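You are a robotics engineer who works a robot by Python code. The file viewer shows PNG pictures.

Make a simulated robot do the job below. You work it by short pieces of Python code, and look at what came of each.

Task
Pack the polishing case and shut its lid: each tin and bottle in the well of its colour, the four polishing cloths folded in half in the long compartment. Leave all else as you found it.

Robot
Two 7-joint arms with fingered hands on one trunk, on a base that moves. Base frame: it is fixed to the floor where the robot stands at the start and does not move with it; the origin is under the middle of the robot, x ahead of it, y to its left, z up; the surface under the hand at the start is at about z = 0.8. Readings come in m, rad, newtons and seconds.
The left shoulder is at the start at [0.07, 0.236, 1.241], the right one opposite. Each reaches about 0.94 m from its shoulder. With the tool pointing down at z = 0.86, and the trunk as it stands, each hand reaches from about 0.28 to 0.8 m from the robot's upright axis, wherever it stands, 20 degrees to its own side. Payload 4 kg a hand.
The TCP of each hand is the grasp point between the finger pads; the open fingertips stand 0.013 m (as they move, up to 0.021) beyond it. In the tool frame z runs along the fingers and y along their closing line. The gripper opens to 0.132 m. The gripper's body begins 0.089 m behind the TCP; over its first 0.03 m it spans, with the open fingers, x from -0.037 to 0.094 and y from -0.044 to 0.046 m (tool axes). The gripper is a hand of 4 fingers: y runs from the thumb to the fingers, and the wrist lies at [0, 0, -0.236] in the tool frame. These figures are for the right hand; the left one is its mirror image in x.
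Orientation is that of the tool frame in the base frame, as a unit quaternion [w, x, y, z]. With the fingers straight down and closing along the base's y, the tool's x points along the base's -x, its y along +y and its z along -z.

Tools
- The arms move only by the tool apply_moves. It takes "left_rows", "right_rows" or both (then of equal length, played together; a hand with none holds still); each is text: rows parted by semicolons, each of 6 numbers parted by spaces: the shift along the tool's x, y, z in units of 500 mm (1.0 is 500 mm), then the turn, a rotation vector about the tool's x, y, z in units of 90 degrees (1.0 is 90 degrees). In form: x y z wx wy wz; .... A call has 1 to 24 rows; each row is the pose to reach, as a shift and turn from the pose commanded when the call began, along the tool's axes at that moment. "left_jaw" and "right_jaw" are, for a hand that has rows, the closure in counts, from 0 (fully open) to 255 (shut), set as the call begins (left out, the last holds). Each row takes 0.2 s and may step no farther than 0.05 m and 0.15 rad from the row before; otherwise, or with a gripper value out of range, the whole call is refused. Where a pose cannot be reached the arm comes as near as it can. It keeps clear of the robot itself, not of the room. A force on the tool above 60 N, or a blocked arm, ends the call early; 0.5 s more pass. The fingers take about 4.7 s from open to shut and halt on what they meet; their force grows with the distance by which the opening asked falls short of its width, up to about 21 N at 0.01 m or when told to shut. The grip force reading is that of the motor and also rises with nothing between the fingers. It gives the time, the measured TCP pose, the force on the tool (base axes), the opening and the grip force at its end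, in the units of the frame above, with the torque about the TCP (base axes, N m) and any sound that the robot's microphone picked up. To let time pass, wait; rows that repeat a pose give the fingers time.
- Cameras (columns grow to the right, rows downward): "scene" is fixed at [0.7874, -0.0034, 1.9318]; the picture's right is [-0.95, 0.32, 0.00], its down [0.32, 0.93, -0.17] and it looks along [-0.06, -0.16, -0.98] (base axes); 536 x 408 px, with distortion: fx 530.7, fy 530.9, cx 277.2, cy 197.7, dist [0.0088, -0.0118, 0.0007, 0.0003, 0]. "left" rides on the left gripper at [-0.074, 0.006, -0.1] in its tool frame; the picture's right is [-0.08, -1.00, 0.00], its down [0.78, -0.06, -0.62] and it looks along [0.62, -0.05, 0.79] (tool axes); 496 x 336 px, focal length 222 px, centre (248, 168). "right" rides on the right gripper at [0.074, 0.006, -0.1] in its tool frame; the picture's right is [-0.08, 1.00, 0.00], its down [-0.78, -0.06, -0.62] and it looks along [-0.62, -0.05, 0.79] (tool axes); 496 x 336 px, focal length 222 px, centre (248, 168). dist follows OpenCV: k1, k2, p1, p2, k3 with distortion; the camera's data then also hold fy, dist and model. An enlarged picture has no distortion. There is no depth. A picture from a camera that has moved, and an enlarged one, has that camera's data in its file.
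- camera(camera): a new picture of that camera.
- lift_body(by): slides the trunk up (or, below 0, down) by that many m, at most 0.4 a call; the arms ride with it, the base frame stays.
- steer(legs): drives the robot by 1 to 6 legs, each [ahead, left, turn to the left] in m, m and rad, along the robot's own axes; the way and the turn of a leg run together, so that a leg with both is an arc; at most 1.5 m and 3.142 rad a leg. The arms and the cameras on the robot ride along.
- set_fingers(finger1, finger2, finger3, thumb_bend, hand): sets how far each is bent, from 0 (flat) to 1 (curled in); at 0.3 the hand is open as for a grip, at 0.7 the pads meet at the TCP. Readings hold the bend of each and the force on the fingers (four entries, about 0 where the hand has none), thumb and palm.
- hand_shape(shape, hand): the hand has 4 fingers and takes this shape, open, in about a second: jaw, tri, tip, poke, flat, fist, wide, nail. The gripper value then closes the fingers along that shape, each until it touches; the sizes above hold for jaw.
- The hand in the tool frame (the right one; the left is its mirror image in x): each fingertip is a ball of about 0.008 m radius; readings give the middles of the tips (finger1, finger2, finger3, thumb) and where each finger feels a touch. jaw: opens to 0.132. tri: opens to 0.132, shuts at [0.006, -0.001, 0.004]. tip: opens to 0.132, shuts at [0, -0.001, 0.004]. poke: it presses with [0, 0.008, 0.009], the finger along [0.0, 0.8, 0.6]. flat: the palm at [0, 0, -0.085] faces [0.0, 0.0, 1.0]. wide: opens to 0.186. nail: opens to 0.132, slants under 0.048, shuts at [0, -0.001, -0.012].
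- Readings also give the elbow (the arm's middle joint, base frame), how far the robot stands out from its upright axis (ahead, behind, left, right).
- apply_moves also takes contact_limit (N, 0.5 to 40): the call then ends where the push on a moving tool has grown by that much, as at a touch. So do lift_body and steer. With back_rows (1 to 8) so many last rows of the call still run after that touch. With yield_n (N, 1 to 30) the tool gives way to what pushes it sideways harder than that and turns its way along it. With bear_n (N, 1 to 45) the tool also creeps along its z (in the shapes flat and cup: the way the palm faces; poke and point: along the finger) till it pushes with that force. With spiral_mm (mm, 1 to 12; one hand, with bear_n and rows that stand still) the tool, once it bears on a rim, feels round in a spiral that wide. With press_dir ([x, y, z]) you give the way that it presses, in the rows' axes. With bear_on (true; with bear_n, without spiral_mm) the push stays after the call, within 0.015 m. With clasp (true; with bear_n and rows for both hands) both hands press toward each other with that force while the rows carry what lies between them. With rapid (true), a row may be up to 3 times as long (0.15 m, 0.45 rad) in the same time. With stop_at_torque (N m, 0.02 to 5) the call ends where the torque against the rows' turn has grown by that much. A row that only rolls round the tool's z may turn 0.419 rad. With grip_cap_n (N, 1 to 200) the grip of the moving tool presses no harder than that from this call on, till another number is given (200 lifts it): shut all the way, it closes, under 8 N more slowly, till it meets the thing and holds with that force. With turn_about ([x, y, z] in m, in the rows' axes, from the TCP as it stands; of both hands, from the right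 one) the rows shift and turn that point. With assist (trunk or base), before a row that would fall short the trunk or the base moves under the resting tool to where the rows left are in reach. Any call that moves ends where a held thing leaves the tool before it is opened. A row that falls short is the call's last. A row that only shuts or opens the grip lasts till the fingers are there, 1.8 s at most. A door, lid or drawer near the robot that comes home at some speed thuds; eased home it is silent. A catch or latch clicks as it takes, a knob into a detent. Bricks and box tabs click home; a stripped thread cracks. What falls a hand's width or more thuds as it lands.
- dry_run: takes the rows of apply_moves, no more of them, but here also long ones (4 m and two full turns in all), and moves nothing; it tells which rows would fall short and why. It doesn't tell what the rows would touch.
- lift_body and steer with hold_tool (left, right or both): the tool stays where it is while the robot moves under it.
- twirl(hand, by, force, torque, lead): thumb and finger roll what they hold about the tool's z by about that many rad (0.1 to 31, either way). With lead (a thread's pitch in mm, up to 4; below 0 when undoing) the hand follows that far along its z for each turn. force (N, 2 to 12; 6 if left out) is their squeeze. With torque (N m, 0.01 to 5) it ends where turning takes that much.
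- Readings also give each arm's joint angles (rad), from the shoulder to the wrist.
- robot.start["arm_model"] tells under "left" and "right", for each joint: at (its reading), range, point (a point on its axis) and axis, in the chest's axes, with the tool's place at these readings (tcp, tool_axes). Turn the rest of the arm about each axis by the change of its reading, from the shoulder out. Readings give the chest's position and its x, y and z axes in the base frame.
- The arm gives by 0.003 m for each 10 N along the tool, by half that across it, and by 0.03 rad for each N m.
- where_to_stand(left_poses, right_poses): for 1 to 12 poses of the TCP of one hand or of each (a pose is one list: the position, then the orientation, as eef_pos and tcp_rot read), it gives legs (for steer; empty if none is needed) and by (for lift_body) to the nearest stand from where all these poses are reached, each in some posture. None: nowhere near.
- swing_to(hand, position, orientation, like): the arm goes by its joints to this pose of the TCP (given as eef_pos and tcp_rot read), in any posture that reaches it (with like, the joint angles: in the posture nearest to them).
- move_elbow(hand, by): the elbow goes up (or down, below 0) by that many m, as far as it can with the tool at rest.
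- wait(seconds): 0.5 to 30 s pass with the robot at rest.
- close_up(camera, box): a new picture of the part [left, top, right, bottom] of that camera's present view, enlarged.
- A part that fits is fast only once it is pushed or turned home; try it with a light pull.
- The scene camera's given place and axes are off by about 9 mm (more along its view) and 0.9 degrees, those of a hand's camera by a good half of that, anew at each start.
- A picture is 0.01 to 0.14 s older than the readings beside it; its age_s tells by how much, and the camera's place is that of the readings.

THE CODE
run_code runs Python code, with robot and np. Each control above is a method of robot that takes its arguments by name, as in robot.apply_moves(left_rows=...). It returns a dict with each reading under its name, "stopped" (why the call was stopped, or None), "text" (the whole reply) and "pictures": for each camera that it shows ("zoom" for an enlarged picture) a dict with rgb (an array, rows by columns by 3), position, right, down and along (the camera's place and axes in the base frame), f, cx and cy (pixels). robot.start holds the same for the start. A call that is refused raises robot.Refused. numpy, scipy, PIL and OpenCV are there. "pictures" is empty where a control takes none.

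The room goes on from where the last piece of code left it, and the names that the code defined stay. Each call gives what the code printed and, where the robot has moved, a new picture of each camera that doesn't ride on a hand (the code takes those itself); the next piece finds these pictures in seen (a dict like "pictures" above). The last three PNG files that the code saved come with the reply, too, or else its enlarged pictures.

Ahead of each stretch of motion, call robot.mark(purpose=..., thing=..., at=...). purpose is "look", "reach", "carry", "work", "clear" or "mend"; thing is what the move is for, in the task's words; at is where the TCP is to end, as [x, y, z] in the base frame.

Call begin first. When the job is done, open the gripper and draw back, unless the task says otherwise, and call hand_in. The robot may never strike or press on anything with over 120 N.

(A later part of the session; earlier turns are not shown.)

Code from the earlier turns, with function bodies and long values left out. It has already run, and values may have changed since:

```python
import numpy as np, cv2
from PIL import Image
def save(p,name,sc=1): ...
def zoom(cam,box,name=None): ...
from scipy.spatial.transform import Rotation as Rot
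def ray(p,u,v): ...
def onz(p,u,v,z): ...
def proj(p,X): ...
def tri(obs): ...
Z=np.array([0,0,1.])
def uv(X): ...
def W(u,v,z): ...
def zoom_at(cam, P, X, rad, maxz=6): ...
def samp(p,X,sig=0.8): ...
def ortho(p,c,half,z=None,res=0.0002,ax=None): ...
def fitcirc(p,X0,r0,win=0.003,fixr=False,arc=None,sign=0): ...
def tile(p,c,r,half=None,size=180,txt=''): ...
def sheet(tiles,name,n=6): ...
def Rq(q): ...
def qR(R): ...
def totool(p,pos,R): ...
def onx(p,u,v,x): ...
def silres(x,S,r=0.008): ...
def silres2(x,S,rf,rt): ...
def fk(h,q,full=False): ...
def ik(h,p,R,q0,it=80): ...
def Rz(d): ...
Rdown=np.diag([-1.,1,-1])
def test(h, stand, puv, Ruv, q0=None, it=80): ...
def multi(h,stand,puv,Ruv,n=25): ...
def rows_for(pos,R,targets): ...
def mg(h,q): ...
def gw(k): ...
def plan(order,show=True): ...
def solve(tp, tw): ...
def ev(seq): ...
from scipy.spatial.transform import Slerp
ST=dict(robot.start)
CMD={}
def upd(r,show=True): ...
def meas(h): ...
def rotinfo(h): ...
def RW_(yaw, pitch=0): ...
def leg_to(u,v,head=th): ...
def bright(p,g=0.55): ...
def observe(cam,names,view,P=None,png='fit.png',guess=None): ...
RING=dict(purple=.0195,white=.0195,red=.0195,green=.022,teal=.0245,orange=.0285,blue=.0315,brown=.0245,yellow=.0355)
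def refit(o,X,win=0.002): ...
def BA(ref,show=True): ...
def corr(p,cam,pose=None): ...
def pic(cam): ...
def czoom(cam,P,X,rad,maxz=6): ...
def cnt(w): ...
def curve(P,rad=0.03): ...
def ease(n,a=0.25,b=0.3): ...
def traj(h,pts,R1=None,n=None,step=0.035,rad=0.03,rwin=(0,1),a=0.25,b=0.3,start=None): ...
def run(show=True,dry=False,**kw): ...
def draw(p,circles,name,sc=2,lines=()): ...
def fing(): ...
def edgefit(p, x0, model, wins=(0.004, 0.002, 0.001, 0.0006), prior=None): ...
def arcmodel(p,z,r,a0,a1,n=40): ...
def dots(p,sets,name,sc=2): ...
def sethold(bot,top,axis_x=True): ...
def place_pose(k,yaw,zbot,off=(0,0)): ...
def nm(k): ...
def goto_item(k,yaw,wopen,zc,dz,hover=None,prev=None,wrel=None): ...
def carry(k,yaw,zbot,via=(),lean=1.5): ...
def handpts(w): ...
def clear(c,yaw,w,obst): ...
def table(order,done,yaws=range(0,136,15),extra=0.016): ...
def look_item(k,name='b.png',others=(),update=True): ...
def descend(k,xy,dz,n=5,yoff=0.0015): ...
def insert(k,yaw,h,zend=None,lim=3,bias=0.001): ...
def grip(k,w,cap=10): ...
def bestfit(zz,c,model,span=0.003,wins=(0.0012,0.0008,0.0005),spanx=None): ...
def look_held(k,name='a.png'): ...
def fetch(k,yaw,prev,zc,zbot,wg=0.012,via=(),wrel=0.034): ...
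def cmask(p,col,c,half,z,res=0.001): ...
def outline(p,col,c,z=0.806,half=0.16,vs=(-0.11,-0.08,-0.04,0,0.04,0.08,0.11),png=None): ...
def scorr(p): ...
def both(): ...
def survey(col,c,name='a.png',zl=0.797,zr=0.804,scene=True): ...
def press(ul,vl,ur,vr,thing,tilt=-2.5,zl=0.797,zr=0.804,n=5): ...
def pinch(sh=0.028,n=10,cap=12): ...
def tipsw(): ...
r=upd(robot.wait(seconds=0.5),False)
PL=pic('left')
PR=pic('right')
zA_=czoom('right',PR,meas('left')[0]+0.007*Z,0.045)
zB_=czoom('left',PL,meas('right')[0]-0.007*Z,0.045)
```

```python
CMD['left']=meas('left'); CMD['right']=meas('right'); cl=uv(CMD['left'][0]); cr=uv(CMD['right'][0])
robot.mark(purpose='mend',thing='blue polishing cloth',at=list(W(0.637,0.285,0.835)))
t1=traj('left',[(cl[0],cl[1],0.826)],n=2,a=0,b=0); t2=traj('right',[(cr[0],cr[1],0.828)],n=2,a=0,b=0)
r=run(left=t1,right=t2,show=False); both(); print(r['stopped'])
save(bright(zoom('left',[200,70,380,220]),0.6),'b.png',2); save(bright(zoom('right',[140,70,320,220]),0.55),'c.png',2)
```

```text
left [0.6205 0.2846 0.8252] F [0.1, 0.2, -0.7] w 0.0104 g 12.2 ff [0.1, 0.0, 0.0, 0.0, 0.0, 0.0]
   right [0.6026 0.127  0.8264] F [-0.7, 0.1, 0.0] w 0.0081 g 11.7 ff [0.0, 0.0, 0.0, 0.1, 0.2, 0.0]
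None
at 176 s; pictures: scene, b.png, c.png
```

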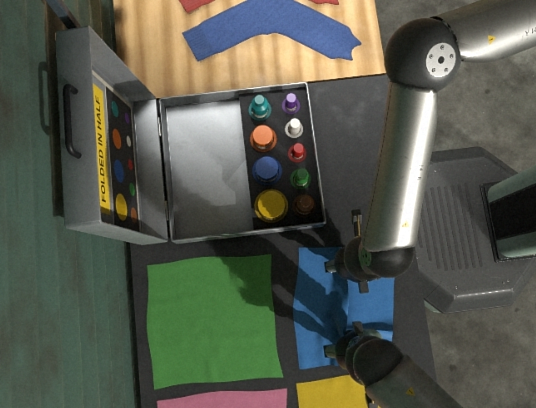

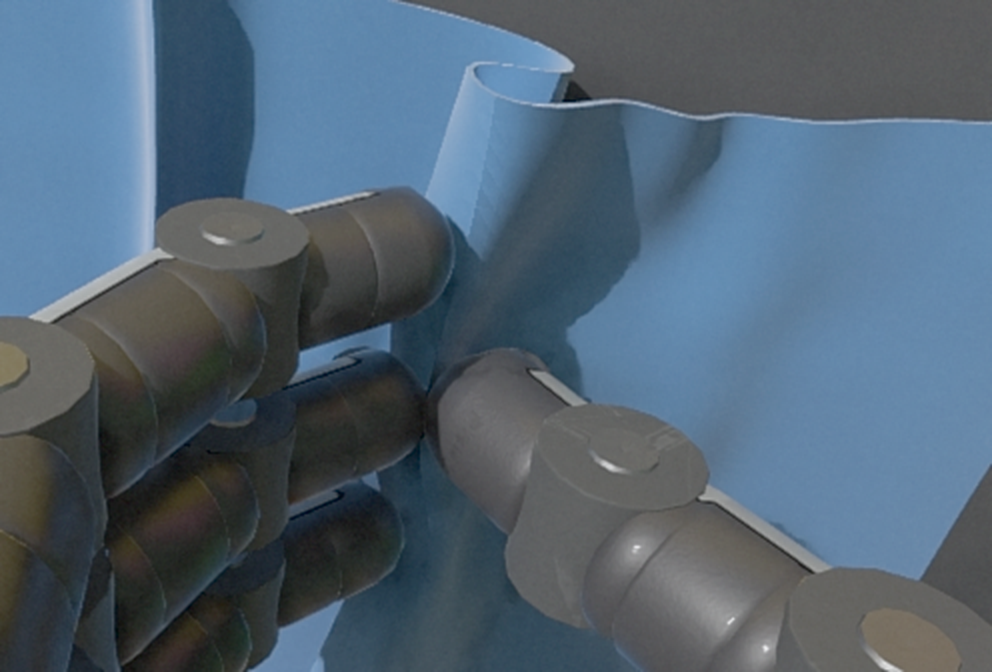

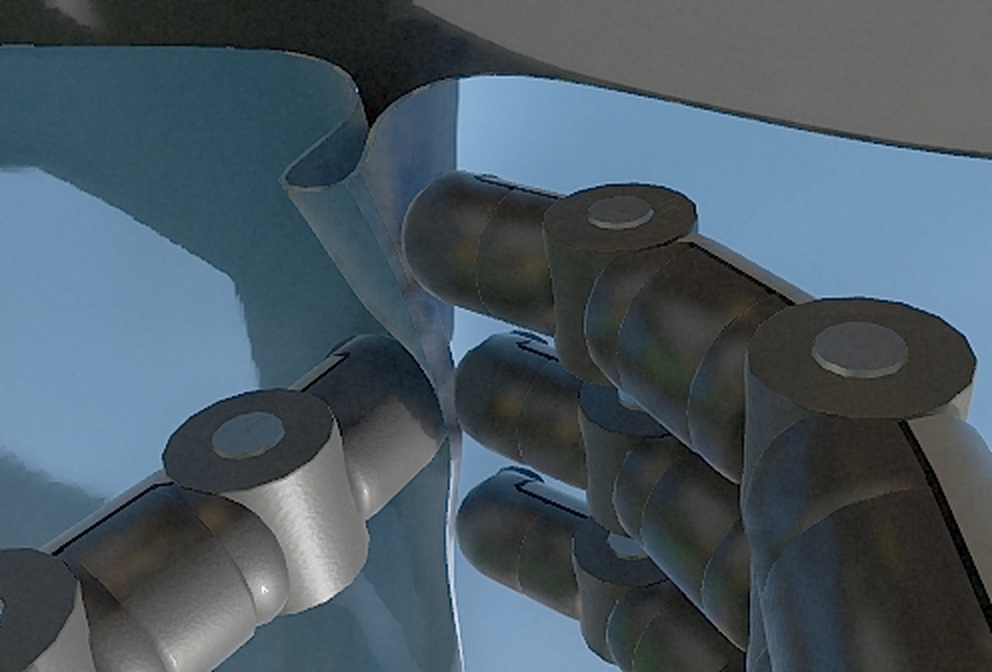

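```python
t1=traj('left',[(0.632,0.285,0.835)],RW_(90,0),n=7,a=0,b=0.5); t2=traj('right',[(0.607,0.127,0.845)],n=7)
r=run(left=t1,right=t2,left_jaw=cnt(0.048),show=False); both(); print(r['stopped']); tipsw()
PL,PR=survey('blue',(0.635,0.205))
save(bright(PL,0.8),'b.png',2); save(bright(PR,0.55),'c.png',2)
```

```text
left [0.6306 0.2855 0.834 ] F [0.1, 0.1, 0.2] w 0.0464 g 0.2 ff [0.0, 0.0, 0.1, 0.0, 0.1, 0.0]
   right [0.6057 0.1269 0.8434] F [-0.7, -0.1, 0.1] w 0.0081 g 11.8 ff [0.1, 0.0, 0.1, 0.0, 0.0, 0.1]
None
left finger2 [0.5981 0.2854 0.8279] thumb [0.6633 0.2849 0.83  ]
right finger2 [0.6101 0.1262 0.8407] thumb [0.627  0.1269 0.8401]
left
  v=0.265 u 0.6000..0.7330 mid 0.6665 len 0.133
  v=0.285 u 0.5370..0.7330 mid 0.6350 len 0.196
  v=0.305 u 0.5390..0.7340 mid 0.6365 len 0.195
  v=0.315 u 0.5390..0.7330 mid 0.6360 len 0.194
  u=0.555 v 0.0910..0.3430 mid 0.2170
  u=0.635 v 0.0650..0.3290 mid 0.1970
  u=0.715 v 0.1400..0.3220 mid 0.2310
right
  v=0.095 u 0.6310..0.7090 mid 0.6700 len 0.078
  v=0.105 u 0.5420..0.7110 mid 0.6265 len 0.169
  v=0.125 u 0.5020..0.7150 mid 0.6085 len 0.213
  v=0.145 u 0.5090..0.7200 mid 0.6145 len 0.211
  u=0.555 v 0.1030..0.1380 mid 0.1205
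  u=0.635 v 0.0910..0.3320 mid 0.2115
  u=0.715 v 0.1250..0.3240 mid 0.2245
scene
  v=0.125 u 0.6620..0.7160 mid 0.6890 len 0.054
  v=0.165 u 0.5180..0.7270 mid 0.6225 len 0.209
  v=0.205 u 0.5250..0.7370 mid 0.6310 len 0.212
  v=0.245 u 0.5330..0.7390 mid 0.6360 len 0.206
  v=0.285 u 0.5410..0.7390 mid 0.6400 len 0.198
  u=0.555 v 0.1630..0.2890 mid 0.2260
  u=0.635 v 0.0870..0.2660 mid 0.1765
  u=0.715 v 0.1190..0.3240 mid 0.2215
at 178 s; pictures: scene, a.png, b.png, c.png
```

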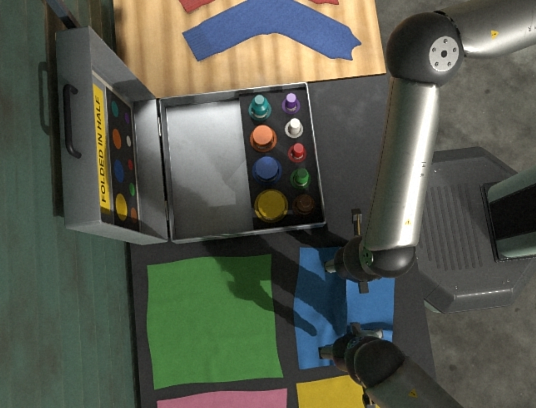

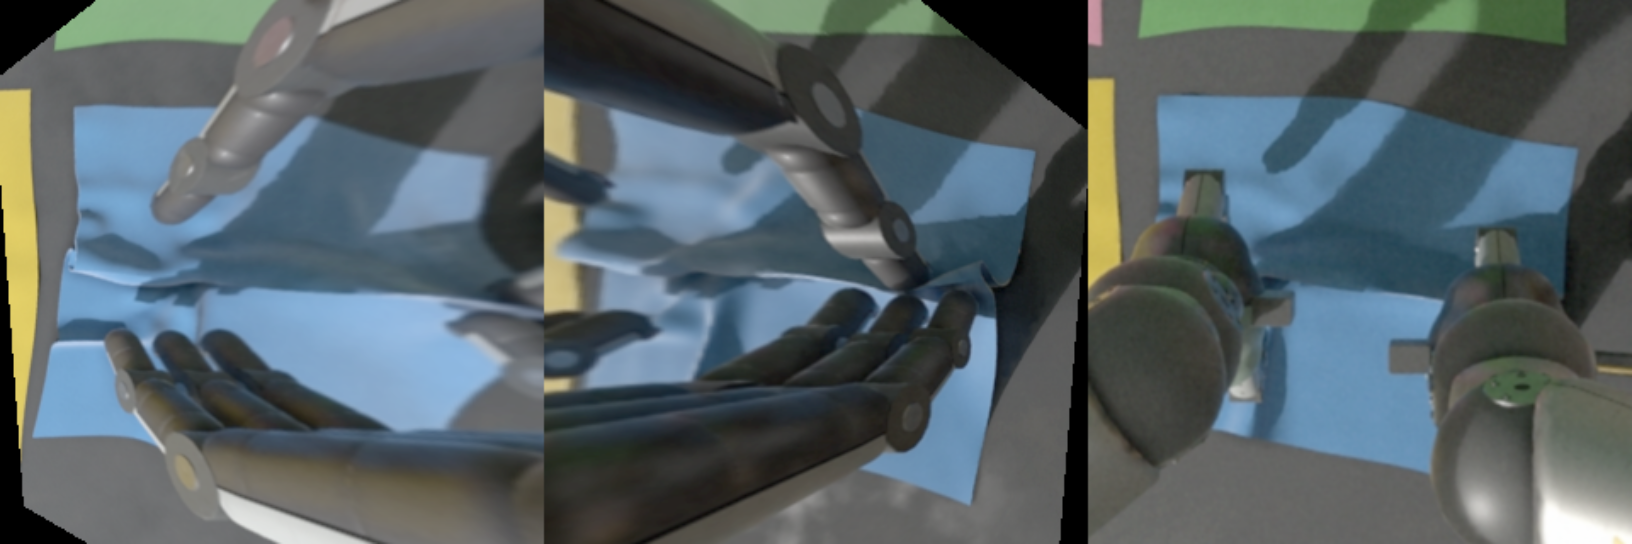

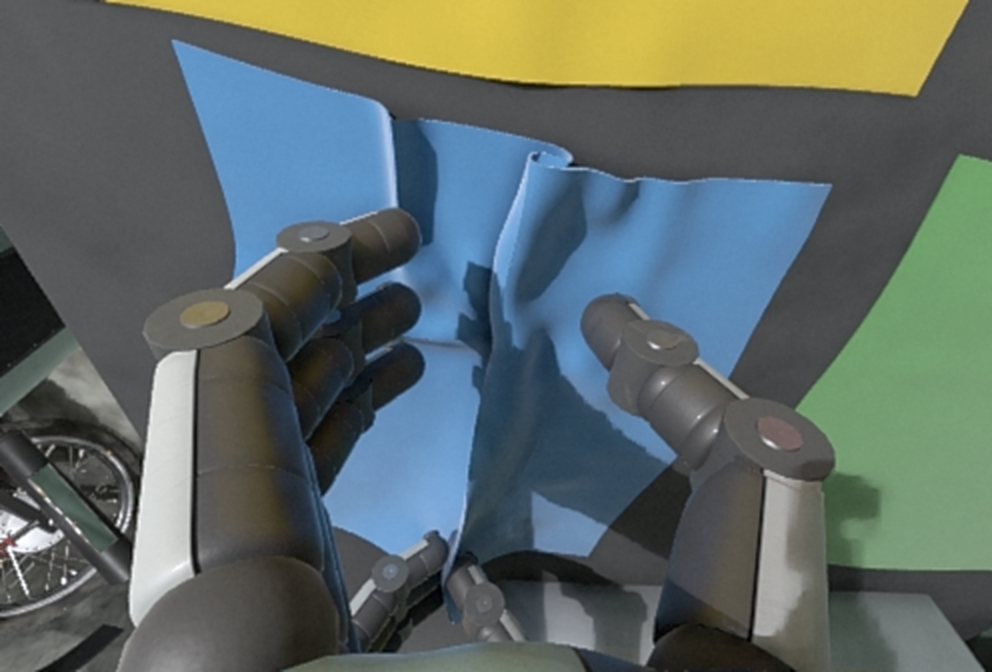

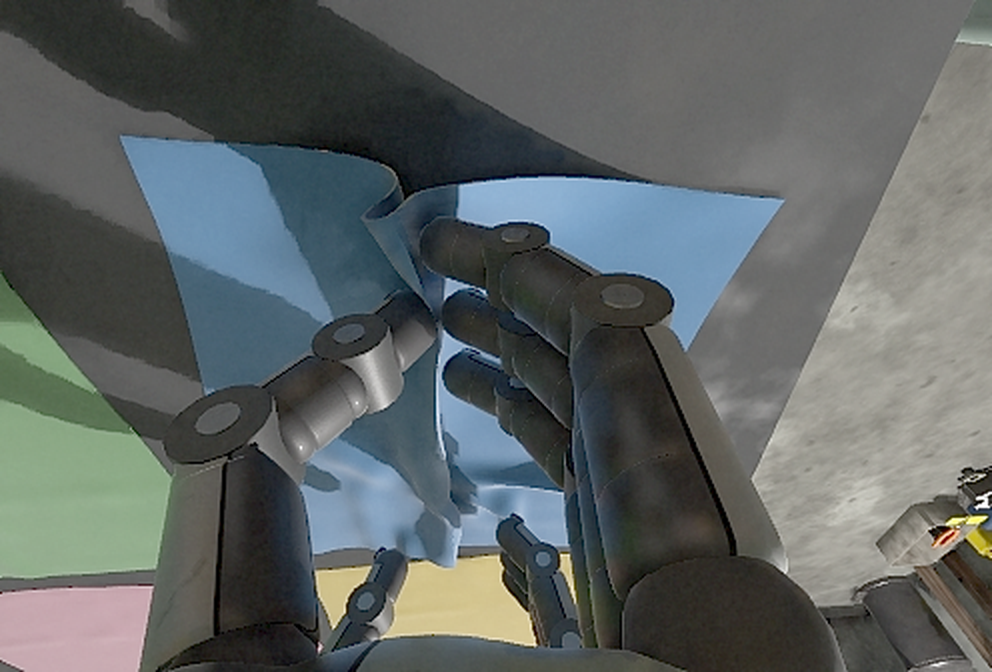

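```python
CMD['left']=meas('left')
robot.mark(purpose='mend',thing='blue polishing cloth',at=list(W(0.630,0.280,0.811)))
r=run(left=traj('left',[(0.630,0.280,0.8135)],RW_(90,-1.0),n=3),show=False)
r=run(left=[CMD['left']]*3,bear_n=5,show=False); both()
r=run(left=[CMD['left']]*3,bear_n=5,left_jaw=255,grip_cap_n=200,show=False); both(); print(r['stopped'],r['clock'],r['left_fingertips']); tipsw()
save(bright(zoom('left',[180,70,360,220]),0.6),'b.png',2); PR=pic('right'); save(bright(PR,0.55),'c.png',2)
save(bright(czoom('right',PR,meas('left')[0]+0.007*Z,0.045),0.5),'a.png',1.5)
```

```text
left [0.6302 0.2796 0.8116] F [-0.6, 1.0, 3.3] w 0.0473 g 0.1 ff [0.0, 0.0, 0.0, 0.0, 0.0, 0.0]
   right [0.6056 0.127  0.843 ] F [-0.9, -0.2, 0.0] w 0.0081 g 11.9 ff [0.0, 0.1, 0.1, 0.0, 0.1, 0.0]
   left [0.6298 0.2793 0.8096] F [0.0, 0.4, 3.5] w 0.007 g 21.0 ff [0.1, 0.0, 0.0, 0.0, 0.1, 0.0]
   right [0.6057 0.1271 0.8434] F [-0.7, 0.5, 0.0] w 0.0081 g 11.8 ff [0.0, 0.1, 0.0, 0.0, 0.0, 0.1]
None 182.9 [[-0.0235, -0.009, 0.0001], [0.0001, 0.0108, 0.003], [0.0228, -0.0016, 0.002], [-0.0006, -0.0071, -0.0016]]
left finger2 [0.619  0.2793 0.8067] thumb [0.6369 0.2799 0.8111]
right finger2 [0.6101 0.1264 0.8407] thumb [0.627  0.1271 0.8401]
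at 183 s; pictures: scene, b.png, c.png, a.png
```

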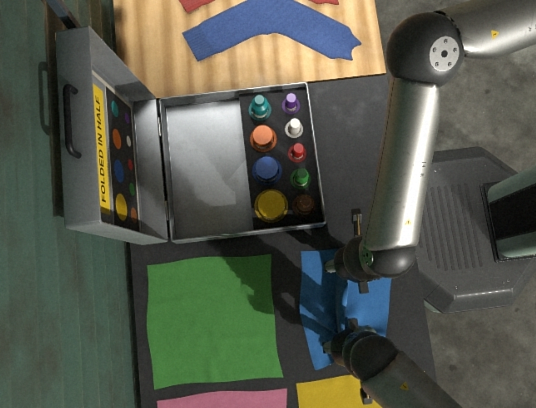

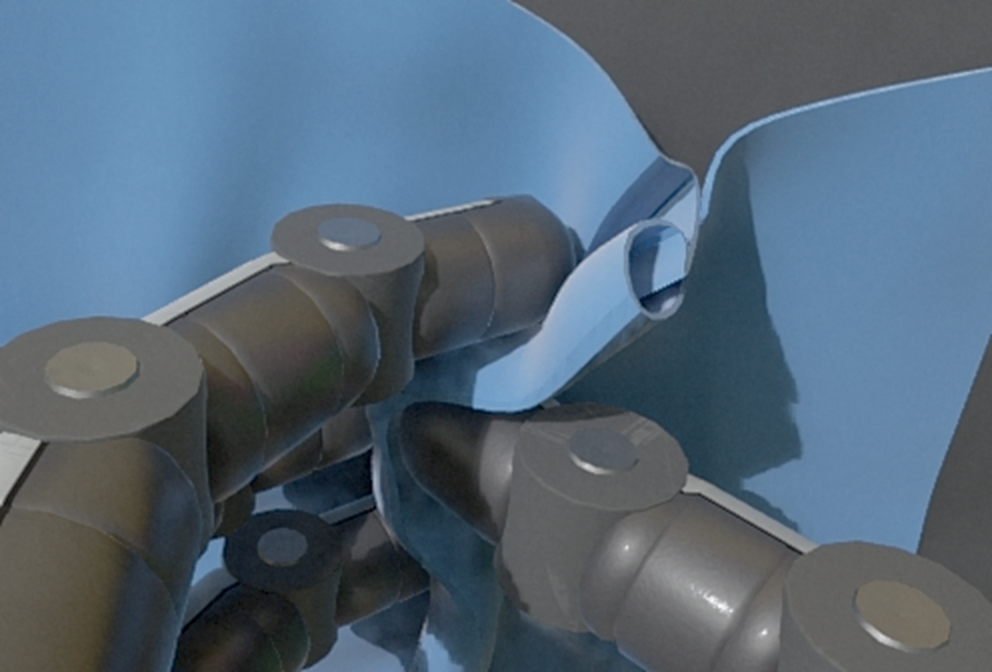

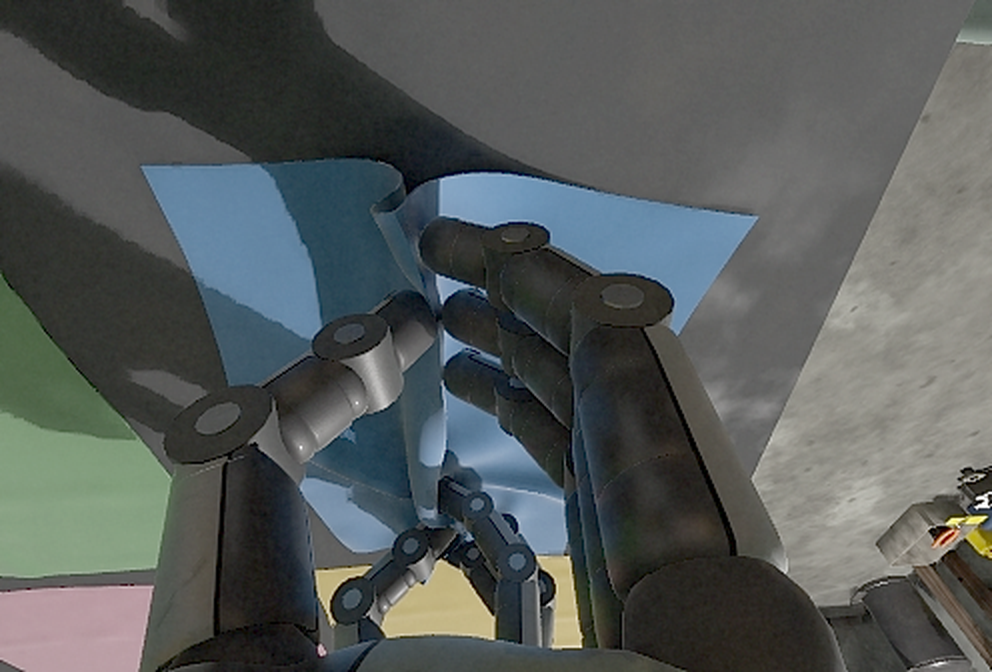

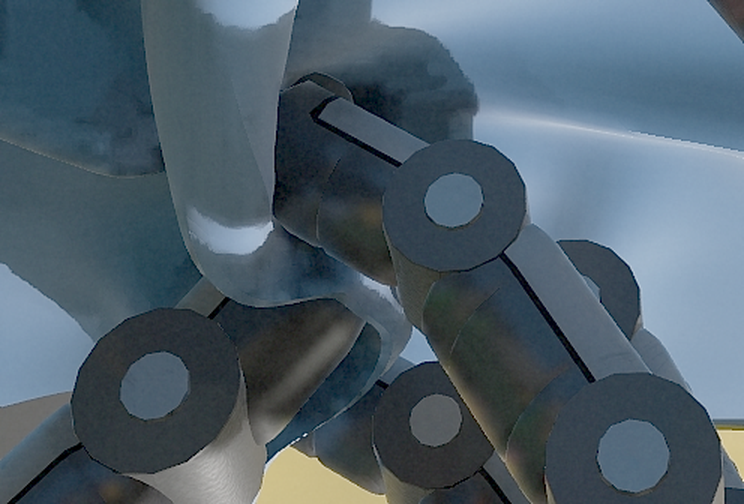

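```python
CMD['left']=meas('left'); CMD['right']=meas('right')
robot.mark(purpose='carry',thing='blue polishing cloth',at=list(W(0.63,0.127,1.02)))
t1=traj('left',[(0.630,0.279,0.90),(0.645,0.279,1.0)],RW_(90,0),n=12); t2=traj('right',[(0.612,0.127,0.92),(0.631,0.127,1.02)],RW_(90,0),n=12)
r=run(left=t1,right=t2,show=False); both(); print(r['stopped']); tipsw()
PL=pic('left'); PR=pic('right'); save(bright(PL,0.8),'b.png',2); save(bright(PR,0.6),'c.png',2)
save(bright(zoom('scene',[290,220,450,380]),0.7),'a.png',2)
```

```text
left [0.6458 0.2798 0.9981] F [0.1, -0.9, -0.4] w 0.0014 g 21.1 ff [0.0, 0.0, 0.1, 0.0, 0.0, 0.1]
   right [0.6311 0.1273 1.0194] F [-0.5, 1.2, -0.1] w 0.0079 g 11.9 ff [0.0, 0.0, 0.0, 0.1, 0.0, 0.1]
None
left finger2 [0.6357 0.2789 0.9944] thumb [0.6516 0.2791 0.9988]
right finger2 [0.6356 0.1266 1.0169] thumb [0.6525 0.1271 1.017 ]
at 187 s; pictures: scene, b.png, c.png, a.png
```

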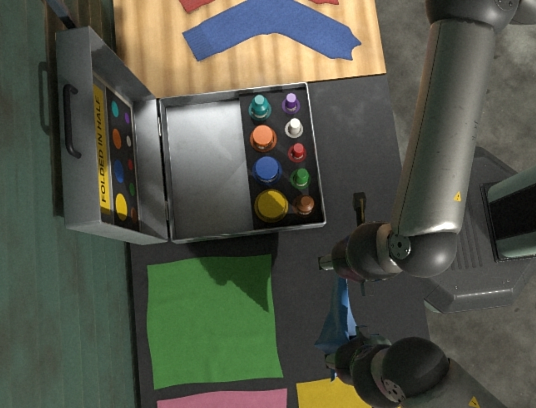

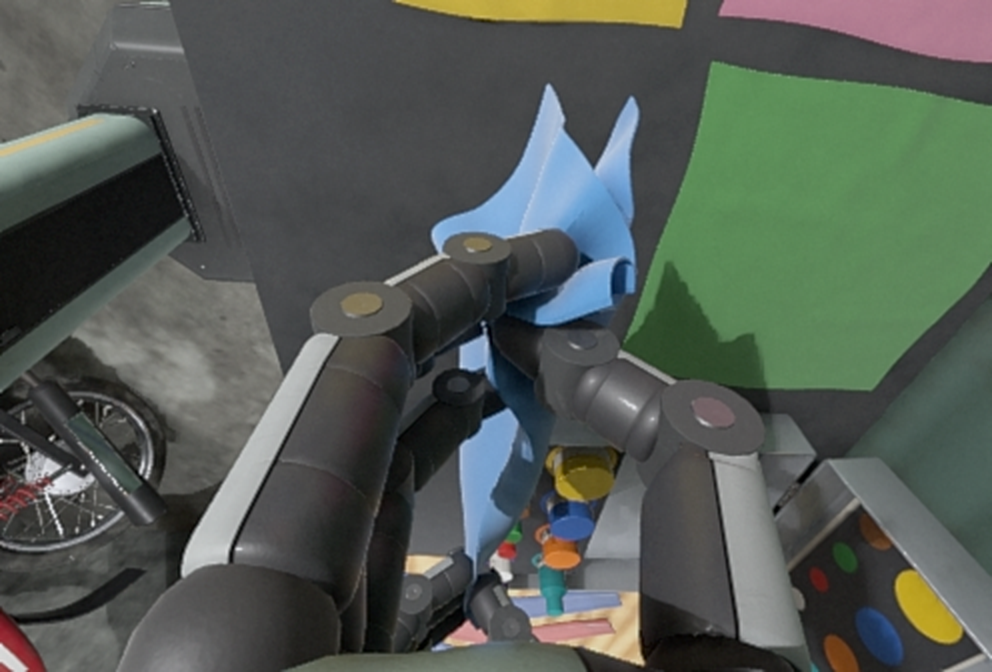

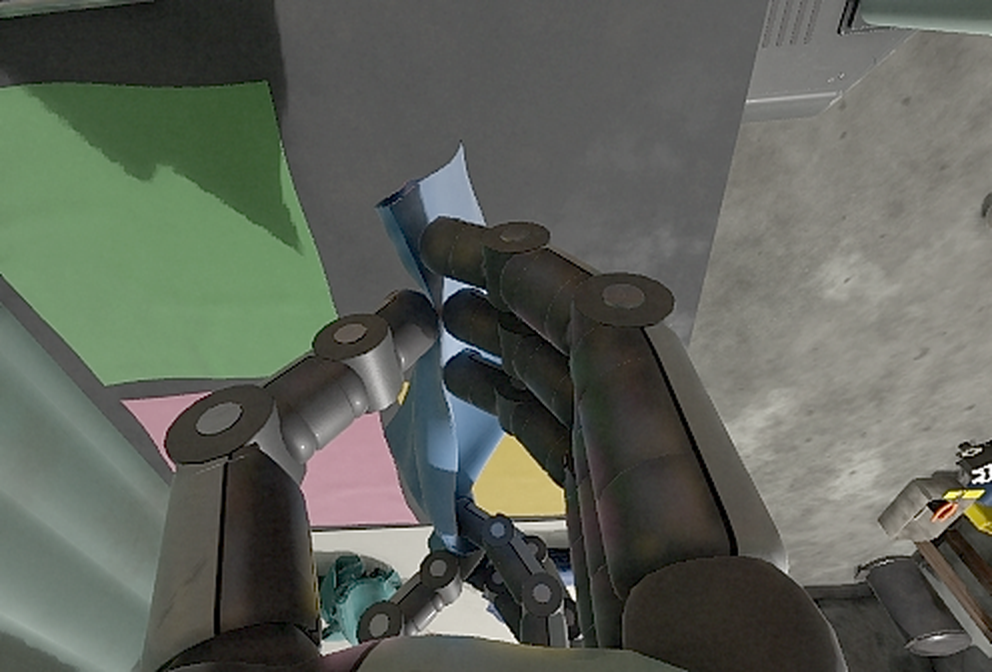

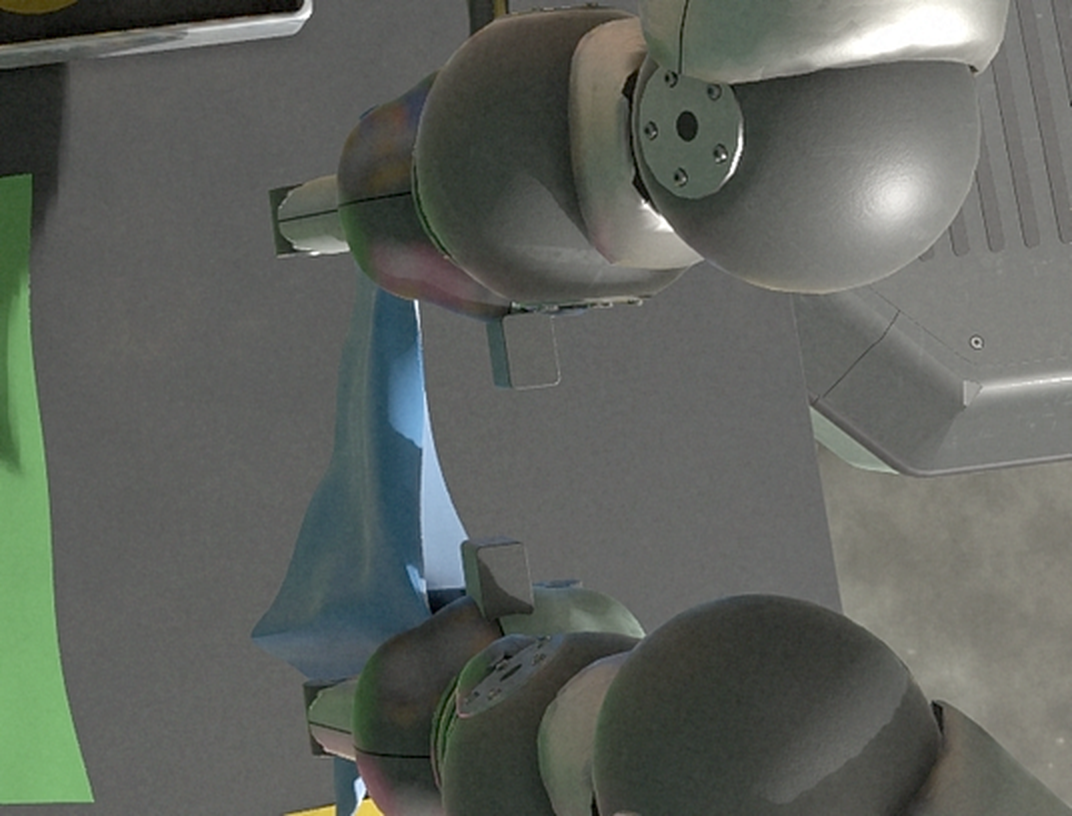

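```python
print(ST['left_bend'],ST['left_fingertips'])
robot.mark(purpose='work',thing='blue polishing cloth',at=list(meas('left')[0]))
r=upd(robot.set_fingers(finger1=0.68,finger3=0.68,hand='left'),False); both(); print(r['stopped'],r['left_bend'],r['left_fingertips'])
PL=pic('left'); PR=pic('right'); save(bright(PL,0.8),'b.png',2); save(bright(PR,0.6),'c.png',2)
save(bright(zoom('scene',[290,220,450,380]),0.7),'a.png',2)
```

```text
[0.78, 0.69, 0.76, 0.68] [[-0.0232, -0.0091, 0.0], [0.0009, 0.0101, 0.0037], [0.0234, -0.0063, 0.0027], [0.0007, -0.0058, -0.0007]]
   left [0.6458 0.2801 0.9981] F [0.5, 0.3, -0.5] w 0.0129 g 0.0 ff [0.0, 0.0, 0.0, 0.0, 0.1, 0.0]
   right [0.6312 0.1266 1.0196] F [-0.9, -0.2, -0.1] w 0.0079 g 11.9 ff [0.0, 0.0, 0.1, 0.0, 0.0, 0.0]
None [0.7, 0.68, 0.69, 0.69] [[-0.0236, 0.0092, 0.0052], [0.0009, 0.0101, 0.0037], [0.0227, 0.0098, 0.005], [0.0003, -0.0049, -0.0005]]
at 189 s; pictures: scene, b.png, c.png, a.png
```

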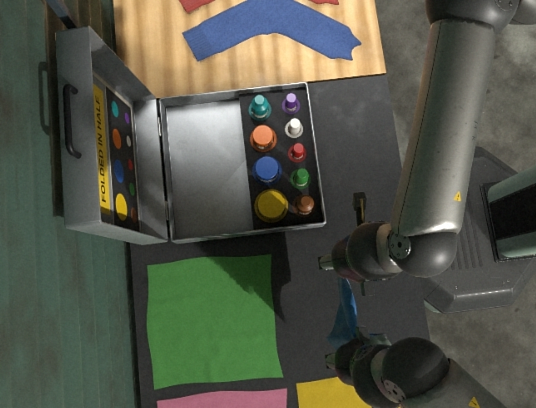

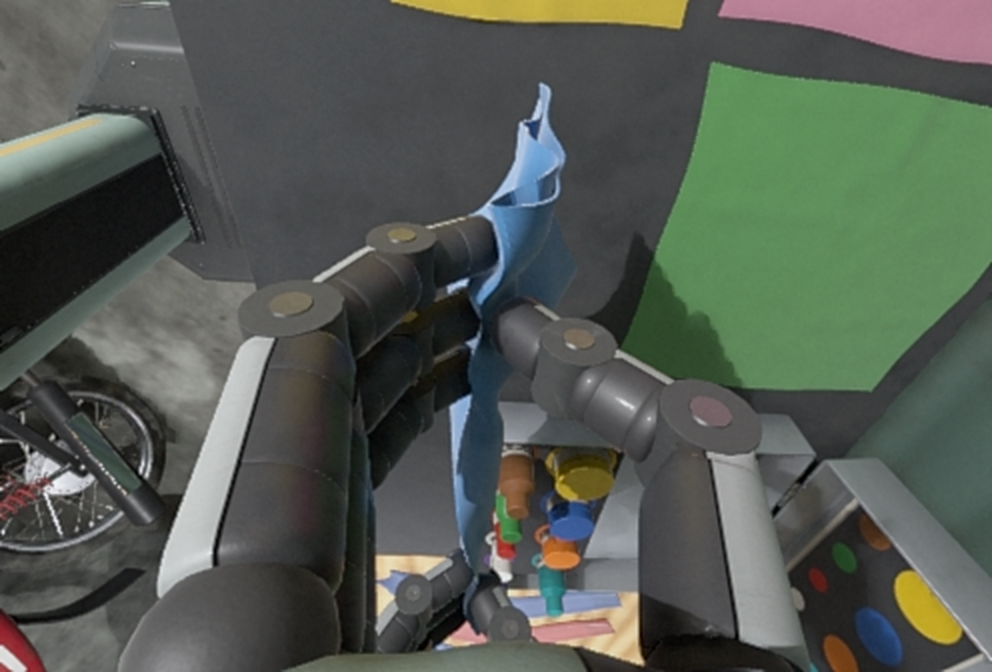

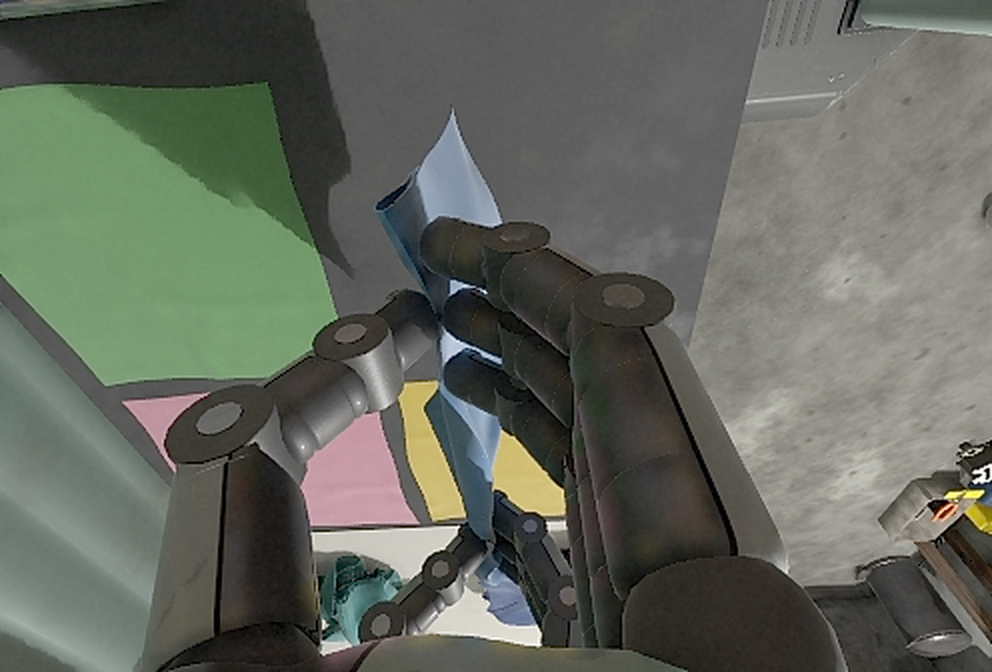

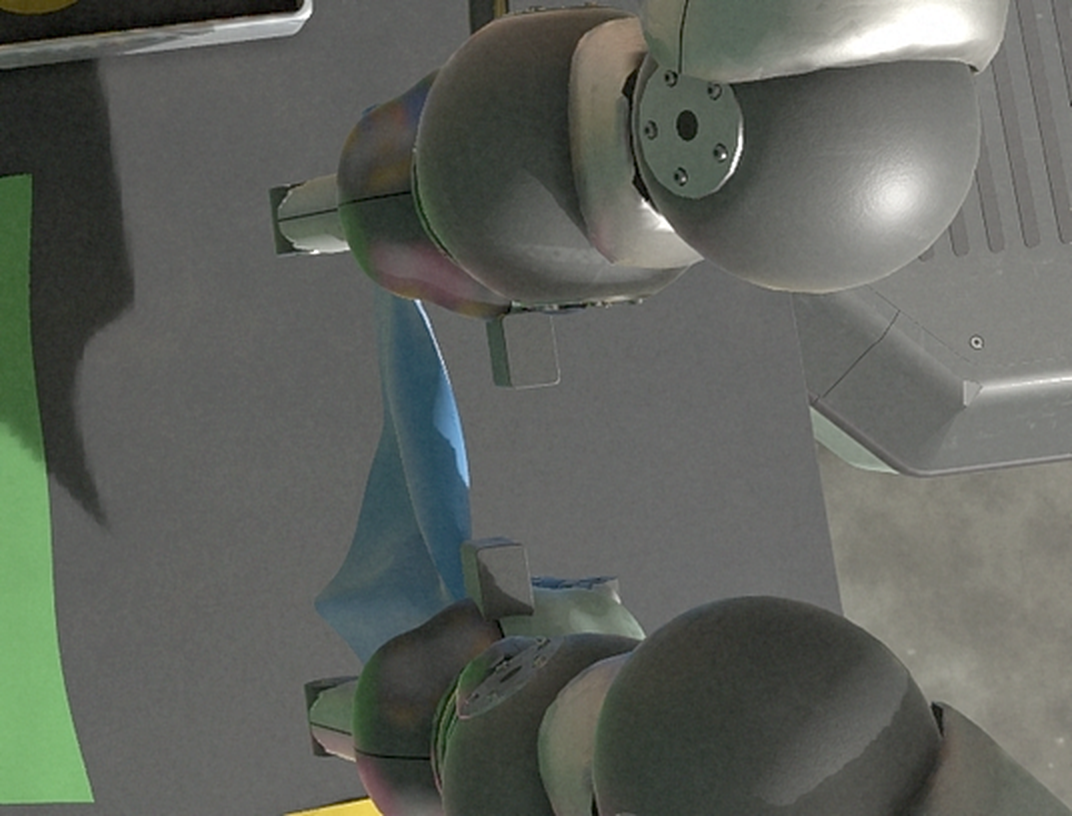

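```python
def reach(stand,h_,pts,q0=None,head=0):
    q=q0 if q0 is not None else ST[h_+'_joint angles']; out=[]
    Rb=Rz(head)
    for p,pitch in pts:
        Rr_=Rot.from_rotvec([0,-np.radians(pitch),0]).as_matrix()@Rz(90)@Rdown
        q,e,er=ik(h_,Rb.T@(np.array(p)-np.array(stand)),Rb.T@Rr_,q,60); out.append((round(e*1000,1),mg(h_,q),round(float(q[3]),2)))
    print(h_,out)
for stand in[(0.203,-0.08,1.237),(0.215,-0.05,1.237)]:
  for pt in(0,5,10):
    print(stand,pt)
    reach(stand,'left',[((0.795,-0.037,1.016),0),((0.795,-0.037,0.90),0),((0.905,-0.037,0.826),pt),((0.93,-0.037,0.856),pt)])
    reach(stand,'right',[((0.786,-0.197,1.045),0),((0.786,-0.197,0.93),0),((0.911,-0.197,0.833),pt),((0.936,-0.197,0.863),pt)])
```

```text
(0.203, -0.08, 1.237) 0
left [(np.float64(0.0), 0.26, 1.32), (np.float64(0.0), 0.27, 1.27), (np.float64(89.6), 0.04, 0.4), (np.float64(154.3), 0.04, 0.36)]
right [(np.float64(0.0), 0.23, 1.47), (np.float64(0.0), 0.26, 1.46), (np.float64(21.1), 0.04, 0.42), (np.float64(113.8), 0.04, 0.4)]
(0.203, -0.08, 1.237) 5
left [(np.float64(0.0), 0.26, 1.32), (np.float64(0.0), 0.27, 1.27), (np.float64(0.0), 0.16, 0.46), (np.float64(68.7), 0.04, 0.38)]
right [(np.float64(0.0), 0.23, 1.47), (np.float64(0.0), 0.26, 1.46), (np.float64(0.0), 0.27, 0.52), (np.float64(0.0), 0.06, 0.46)]
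(0.203, -0.08, 1.237) 10
left [(np.float64(0.0), 0.26, 1.32), (np.float64(0.0), 0.27, 1.27), (np.float64(0.0), 0.27, 0.58), (np.float64(0.0), 0.19, 0.45)]
right [(np.float64(0.0), 0.23, 1.47), (np.float64(0.0), 0.26, 1.46), (np.float64(0.0), 0.28, 0.78), (np.float64(0.0), 0.25, 0.54)]
(0.215, -0.05, 1.237) 0
left [(np.float64(0.0), 0.27, 1.33), (np.float64(0.0), 0.27, 1.28), (np.float64(81.9), 0.04, 0.4), (np.float64(147.6), 0.04, 0.38)]
right [(np.float64(0.0), 0.22, 1.56), (np.float64(0.0), 0.25, 1.55), (np.float64(0.0), 0.28, 0.5), (np.float64(43.6), 0.04, 0.42)]
(0.215, -0.05, 1.237) 5
left [(np.float64(0.0), 0.27, 1.33), (np.float64(0.0), 0.27, 1.28), (np.float64(0.0), 0.13, 0.47), (np.float64(60.6), 0.04, 0.39)]
right [(np.float64(0.0), 0.22, 1.56), (np.float64(0.0), 0.25, 1.55), (np.float64(0.0), 0.25, 0.73), (np.float64(0.0), 0.28, 0.51)]
(0.215, -0.05, 1.237) 10
left [(np.float64(0.0), 0.27, 1.33), (np.float64(0.0), 0.27, 1.28), (np.float64(0.0), 0.26, 0.59), (np.float64(0.0), 0.15, 0.46)]
right [(np.float64(0.0), 0.22, 1.56), (np.float64(0.0), 0.25, 1.55), (np.float64(0.0), 0.29, 0.93), (np.float64(0.0), 0.25, 0.75)]
at 189 s; pictures: none, as the robot has not moved
```

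```python
def base_uv(): x,y,h0=ST['robot x, y, heading']; return uv([x,y,0])[:2]
LAY=np.array([0.203,-0.09])
def shifted(stand): return np.r_[base_uv()-np.array(stand),0]
CMD['left']=meas('left'); CMD['right']=meas('right'); d=shifted(LAY)
robot.mark(purpose='carry',thing='blue polishing cloth',at=list(W(0.786,-0.197,1.045)))
t1=traj('left',[np.array([0.795,-0.037,1.016])+d],RW_(90,0),n=12,a=0.35,b=0.4); t2=traj('right',[np.array([0.783,-0.197,1.045])+d],RW_(90,0),n=12,a=0.35,b=0.4)
r=run(left=t1,right=t2,show=False); both(); print(r['stopped'])
if not r['stopped']:
    r=upd(robot.steer(legs=[leg_to(*LAY)]))
    PL=pic('left'); PR=pic('right'); save(bright(PL,0.8),'b.png',2); save(bright(PR,0.6),'c.png',2)
```

```text
left [0.7184 0.074  1.016 ] F [0.5, 0.2, -0.3] w 0.0141 g 0.0 ff [0.1, 0.0, 0.1, 0.0, 0.1, 0.1]
   right [ 0.7057 -0.0832  1.0447] F [-0.8, -0.1, 0.0] w 0.0079 g 11.7 ff [0.0, 0.0, 0.0, 0.0, 0.1, 0.1]
None
t 194.3 stopped: None base [0.1782, -0.1287, -0.205] chest [0.1839, -0.1322, 1.2367]
  left [ 0.7943 -0.0404  1.0161] rot [89.9  0.4  0.3] F [0.8, 0.0, -0.3] w 0.0141 g 0.1 q [2.054, 0.131, -2.087, 1.372, -1.234, 0.555, -0.365]
  right [ 0.7809 -0.1983  1.0445] rot [90.1 -0.1  0.2] F [-0.9, -0.1, 0.2] w 0.0079 g 12.0 q [2.169, 0.284, -2.142, 1.539, -1.201, 0.578, -0.372]
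at 195 s; pictures: scene, b.png, c.png
```

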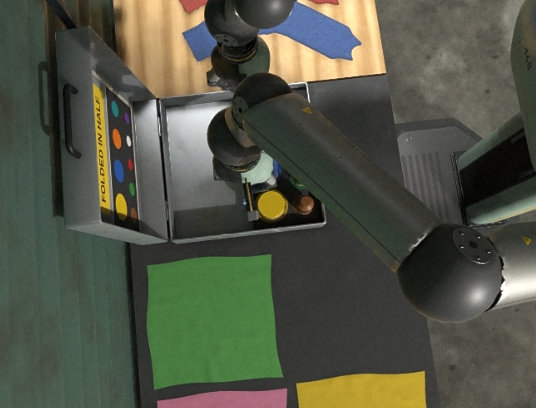

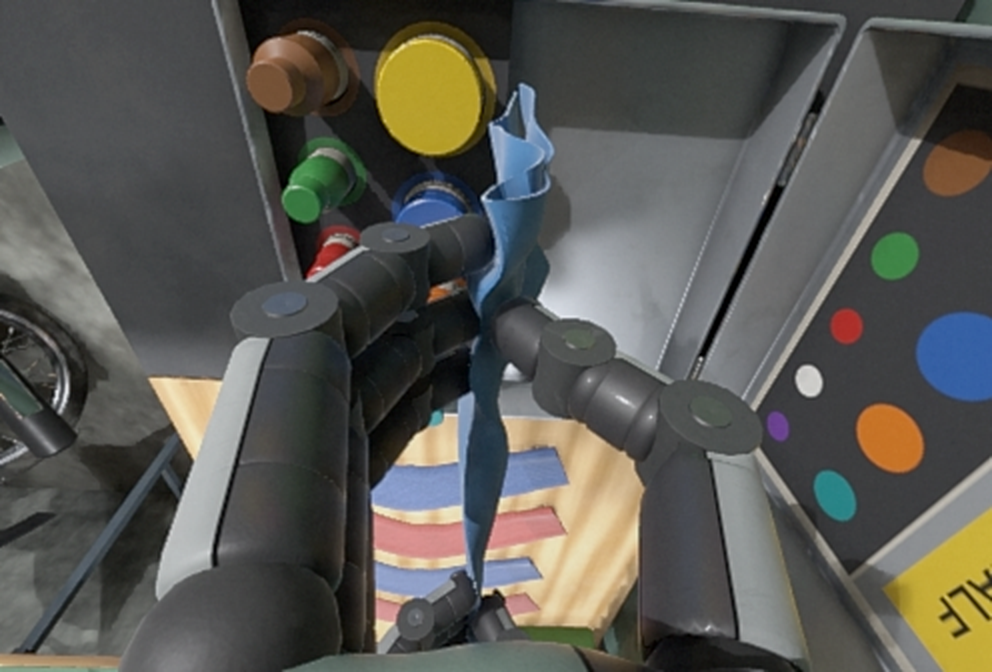

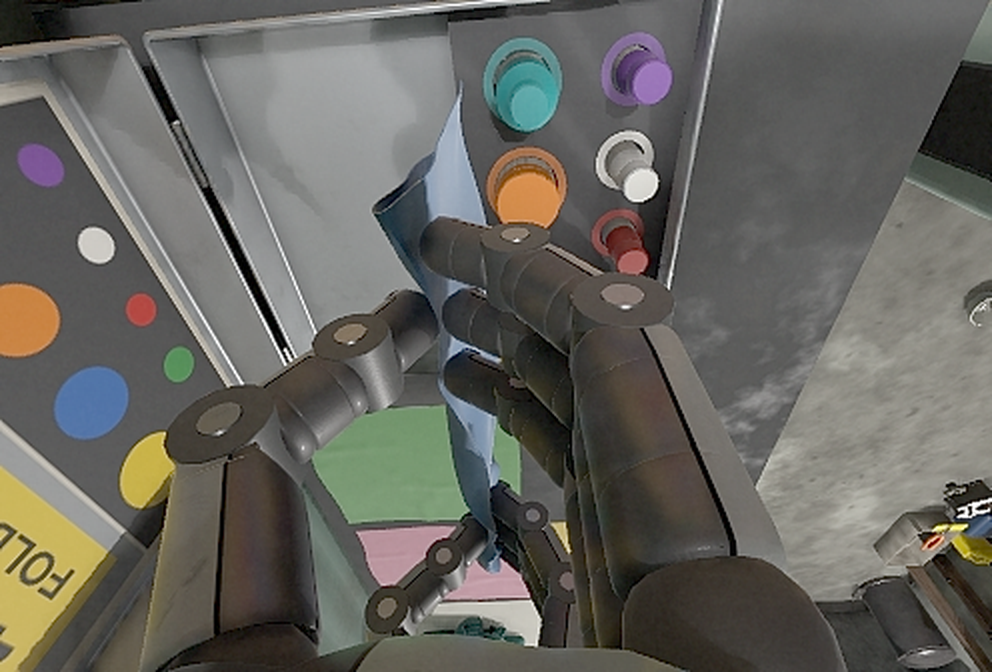

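```python
WREF=dict(purple=(0.690,-0.2285),white=(0.690,-0.1745),red=(0.6895,-0.120),green=(0.689,-0.064),brown=(0.6885,-0.006),teal=(0.7575,-0.226),orange=(0.7575,-0.160),blue=(0.757,-0.0893),yellow=(0.7565,-0.0136))
def ringloc(cam,P,k,z,guess=(0,0),span=0.006):
    c=W(WREF[k][0]+guess[0],WREF[k][1]+guess[1],z); zz=czoom(cam,P,c,RING[k]+0.015); best=None
    if zz is None: return None
    for du in np.arange(-span,span+1e-6,0.003):
        for dv in np.arange(-span,span+1e-6,0.003):
            x,P_,ok=edgefit(zz,(c+W(du,dv,0))[:2],arcmodel(zz,z,RING[k],-120,120,60),wins=(0.002,0.001,0.0006))
            if best is None or ok.mean()>best[0]: best=(ok.mean(),x,P_,ok)
    return uv(np.r_[best[1],z])[:2]-WREF[k],best[0],zz,best[2],best[3]
def locate(PL,PR,gl=(0,0),gr=(0,0)):
    out={}; ims=[]
    for cam,P,ks,z,g in(('right',PR,('teal','purple'),0.833,gr),('left',PL,('yellow','brown'),0.826,gl)):
        ds=[]
        for k in ks:
            o=ringloc(cam,P,k,z,g)
            if o is None: continue
            print(cam,k,o[0],round(o[1],2)); dots(o[2],[(o[3],o[4])],'tmp.bmp',1); ims.append(np.array(Image.open('tmp.bmp')))
            if o[1]>0.6: ds.append(o[0])
        out[cam]=np.mean(ds,0) if ds else None
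    sheet(ims,'a.png',2); return out
OFF=locate(PL,PR); print(OFF)
for n,(a,b,z) in dict(backright=(150,40,.85),lidcorner=(125,42,.85),insert=(449,22,.833),insert2=(455,80,.833),corner=(460,80,0.92),loop=(373,210,1.05)).items(): print('R',n,uv(onz(PR,a/2,b/2,z)))
for n,(a,b,z) in dict(backleft=(838,20,.843),insert=(512,5,.826),insert2=(510,90,.826),corner=(524,85,0.92),loop=(520,200,1.04)).items(): print('L',n,uv(onz(PL,a/2,b/2,z)))
```

```text
right teal [-0.001   0.0006] 1.0
right purple [-0.0017  0.0008] 1.0
left yellow [-0.0025 -0.0001] 0.95
left brown [-0.0026 -0.0001] 0.95
{'right': array([-0.0014,  0.0007]), 'left': array([-0.0025, -0.0001])}
R backright [ 0.9665 -0.2658  0.85  ]
R lidcorner [ 0.9813 -0.2659  0.85  ]
R insert [ 0.7978 -0.2605  0.833 ]
R insert2 [ 0.7983 -0.2308  0.833 ]
R corner [ 0.7874 -0.242   0.92  ]
R loop [ 0.7997 -0.2342  1.05  ]
L backleft [0.9604 0.0387 0.843 ]
L insert [0.795  0.0323 0.826 ]
L insert2 [ 0.7976 -0.0076  0.826 ]
L corner [0.7994 0.0088 0.92  ]
L loop [0.793 0.007 1.04 ]
at 196 s; pictures: a.png
```

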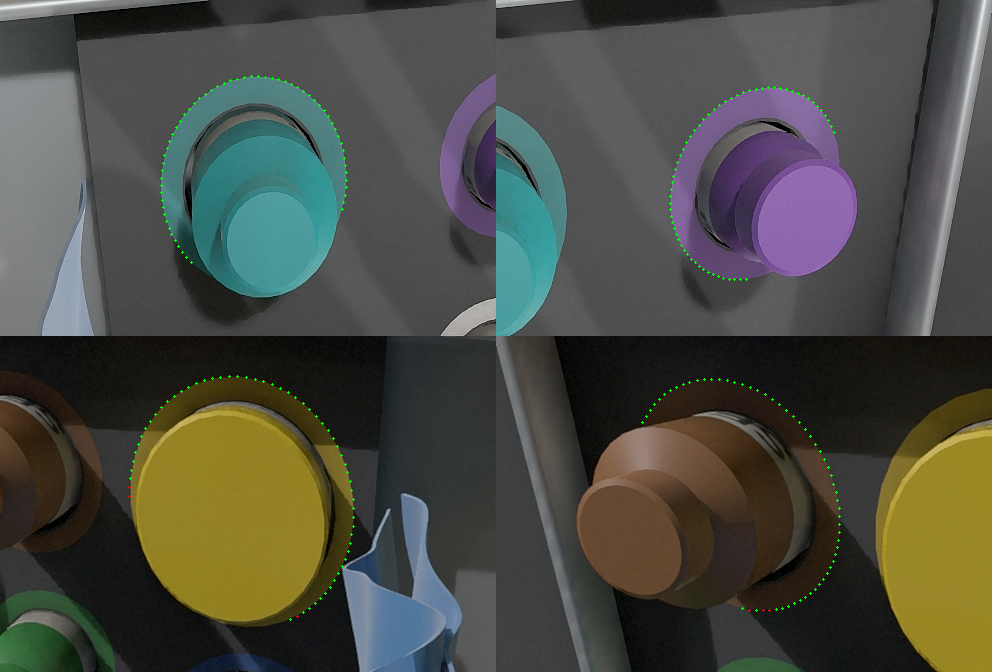

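```python
from scipy.interpolate import PchipInterpolator
def sync(wl,wr,pitch,n=None,step=0.02,a=0.2,b=0.3,yaw=90):
    A=np.array([uv(CMD['left'][0])]+[np.array(p,float) for p in wl]); B=np.array([uv(CMD['right'][0])]+[np.array(p,float) for p in wr])
    d=np.maximum(np.linalg.norm(np.diff(A,axis=0),axis=1),np.linalg.norm(np.diff(B,axis=0),axis=1)); s_=np.r_[0,np.cumsum(d)]
    n=n or int(np.ceil(s_[-1]/step/(1-(a+b)/2))); e=ease(n,a,b)*s_[-1]; out=[]
    for h_,P_ in(('left',A),('right',B)):
        sl=Slerp(s_,Rot.from_matrix([CMD[h_][1]]+[RW_(yaw,p) for p in pitch])); f=PchipInterpolator(s_,P_)
        out.append([(W(*f(t)),sl(min(t,s_[-1])).as_matrix()) for t in e])
    return dict(left=out[0],right=out[1])
CMD['left']=meas('left'); CMD['right']=meas('right')
vl,vr=-0.039,-0.198
wl=[(0.794,vl,0.94),(0.796,vl,0.906),(0.843,vl,0.895),(0.873,vl,0.877),(0.893,vl,0.854),(0.902,vl,0.828)]
wr=[(0.785,vr,0.97),(0.789,vr,0.937),(0.842,vr,0.921),(0.876,vr,0.896),(0.897,vr,0.867),(0.907,vr,0.834)]
T=sync(wl,wr,[0,0,3,7,9,10],step=0.018); print(len(T['left']))
d=robot.dry_run(left_rows=rows_for(*CMD['left'],T['left']),right_rows=rows_for(*CMD['right'],T['right'])); print(d['text'][:300])
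if d['text'].startswith('every row'):
    robot.mark(purpose='carry',thing='blue polishing cloth',at=list(T['right'][-1][0]))
    r=run(**T,show=False); both(); print(r['stopped'])
    PL=pic('left'); PR=pic('right'); save(bright(PL,0.7),'b.png',2); save(bright(PR,0.6),'c.png',2)
```

```text
21
every row is in reach
left fingertips at the last pose, as now bent (base frame): [[0.87, -0.2, 0.821], [0.866, -0.222, 0.821], [0.86, -0.245, 0.821], [0.879, -0.225, 0.83]]
right fingertips at the last pose, as now bent (base frame): [[0.848, -0.406, 0.833], [0.85, -0.383, 0.832], [0.858, -0.361, 0
   left [ 0.9024 -0.0374  0.8277] F [0.2, -0.7, -0.2] w 0.0141 g 0.0 ff [0.0, 0.0, 0.1, 0.0, 0.1, 0.0]
   right [ 0.907  -0.1968  0.8341] F [-0.8, 0.9, 0.3] w 0.0079 g 12.0 ff [0.1, 0.0, 0.0, 0.1, 0.0, 0.1]
None
at 202 s; pictures: scene, b.png, c.png
```

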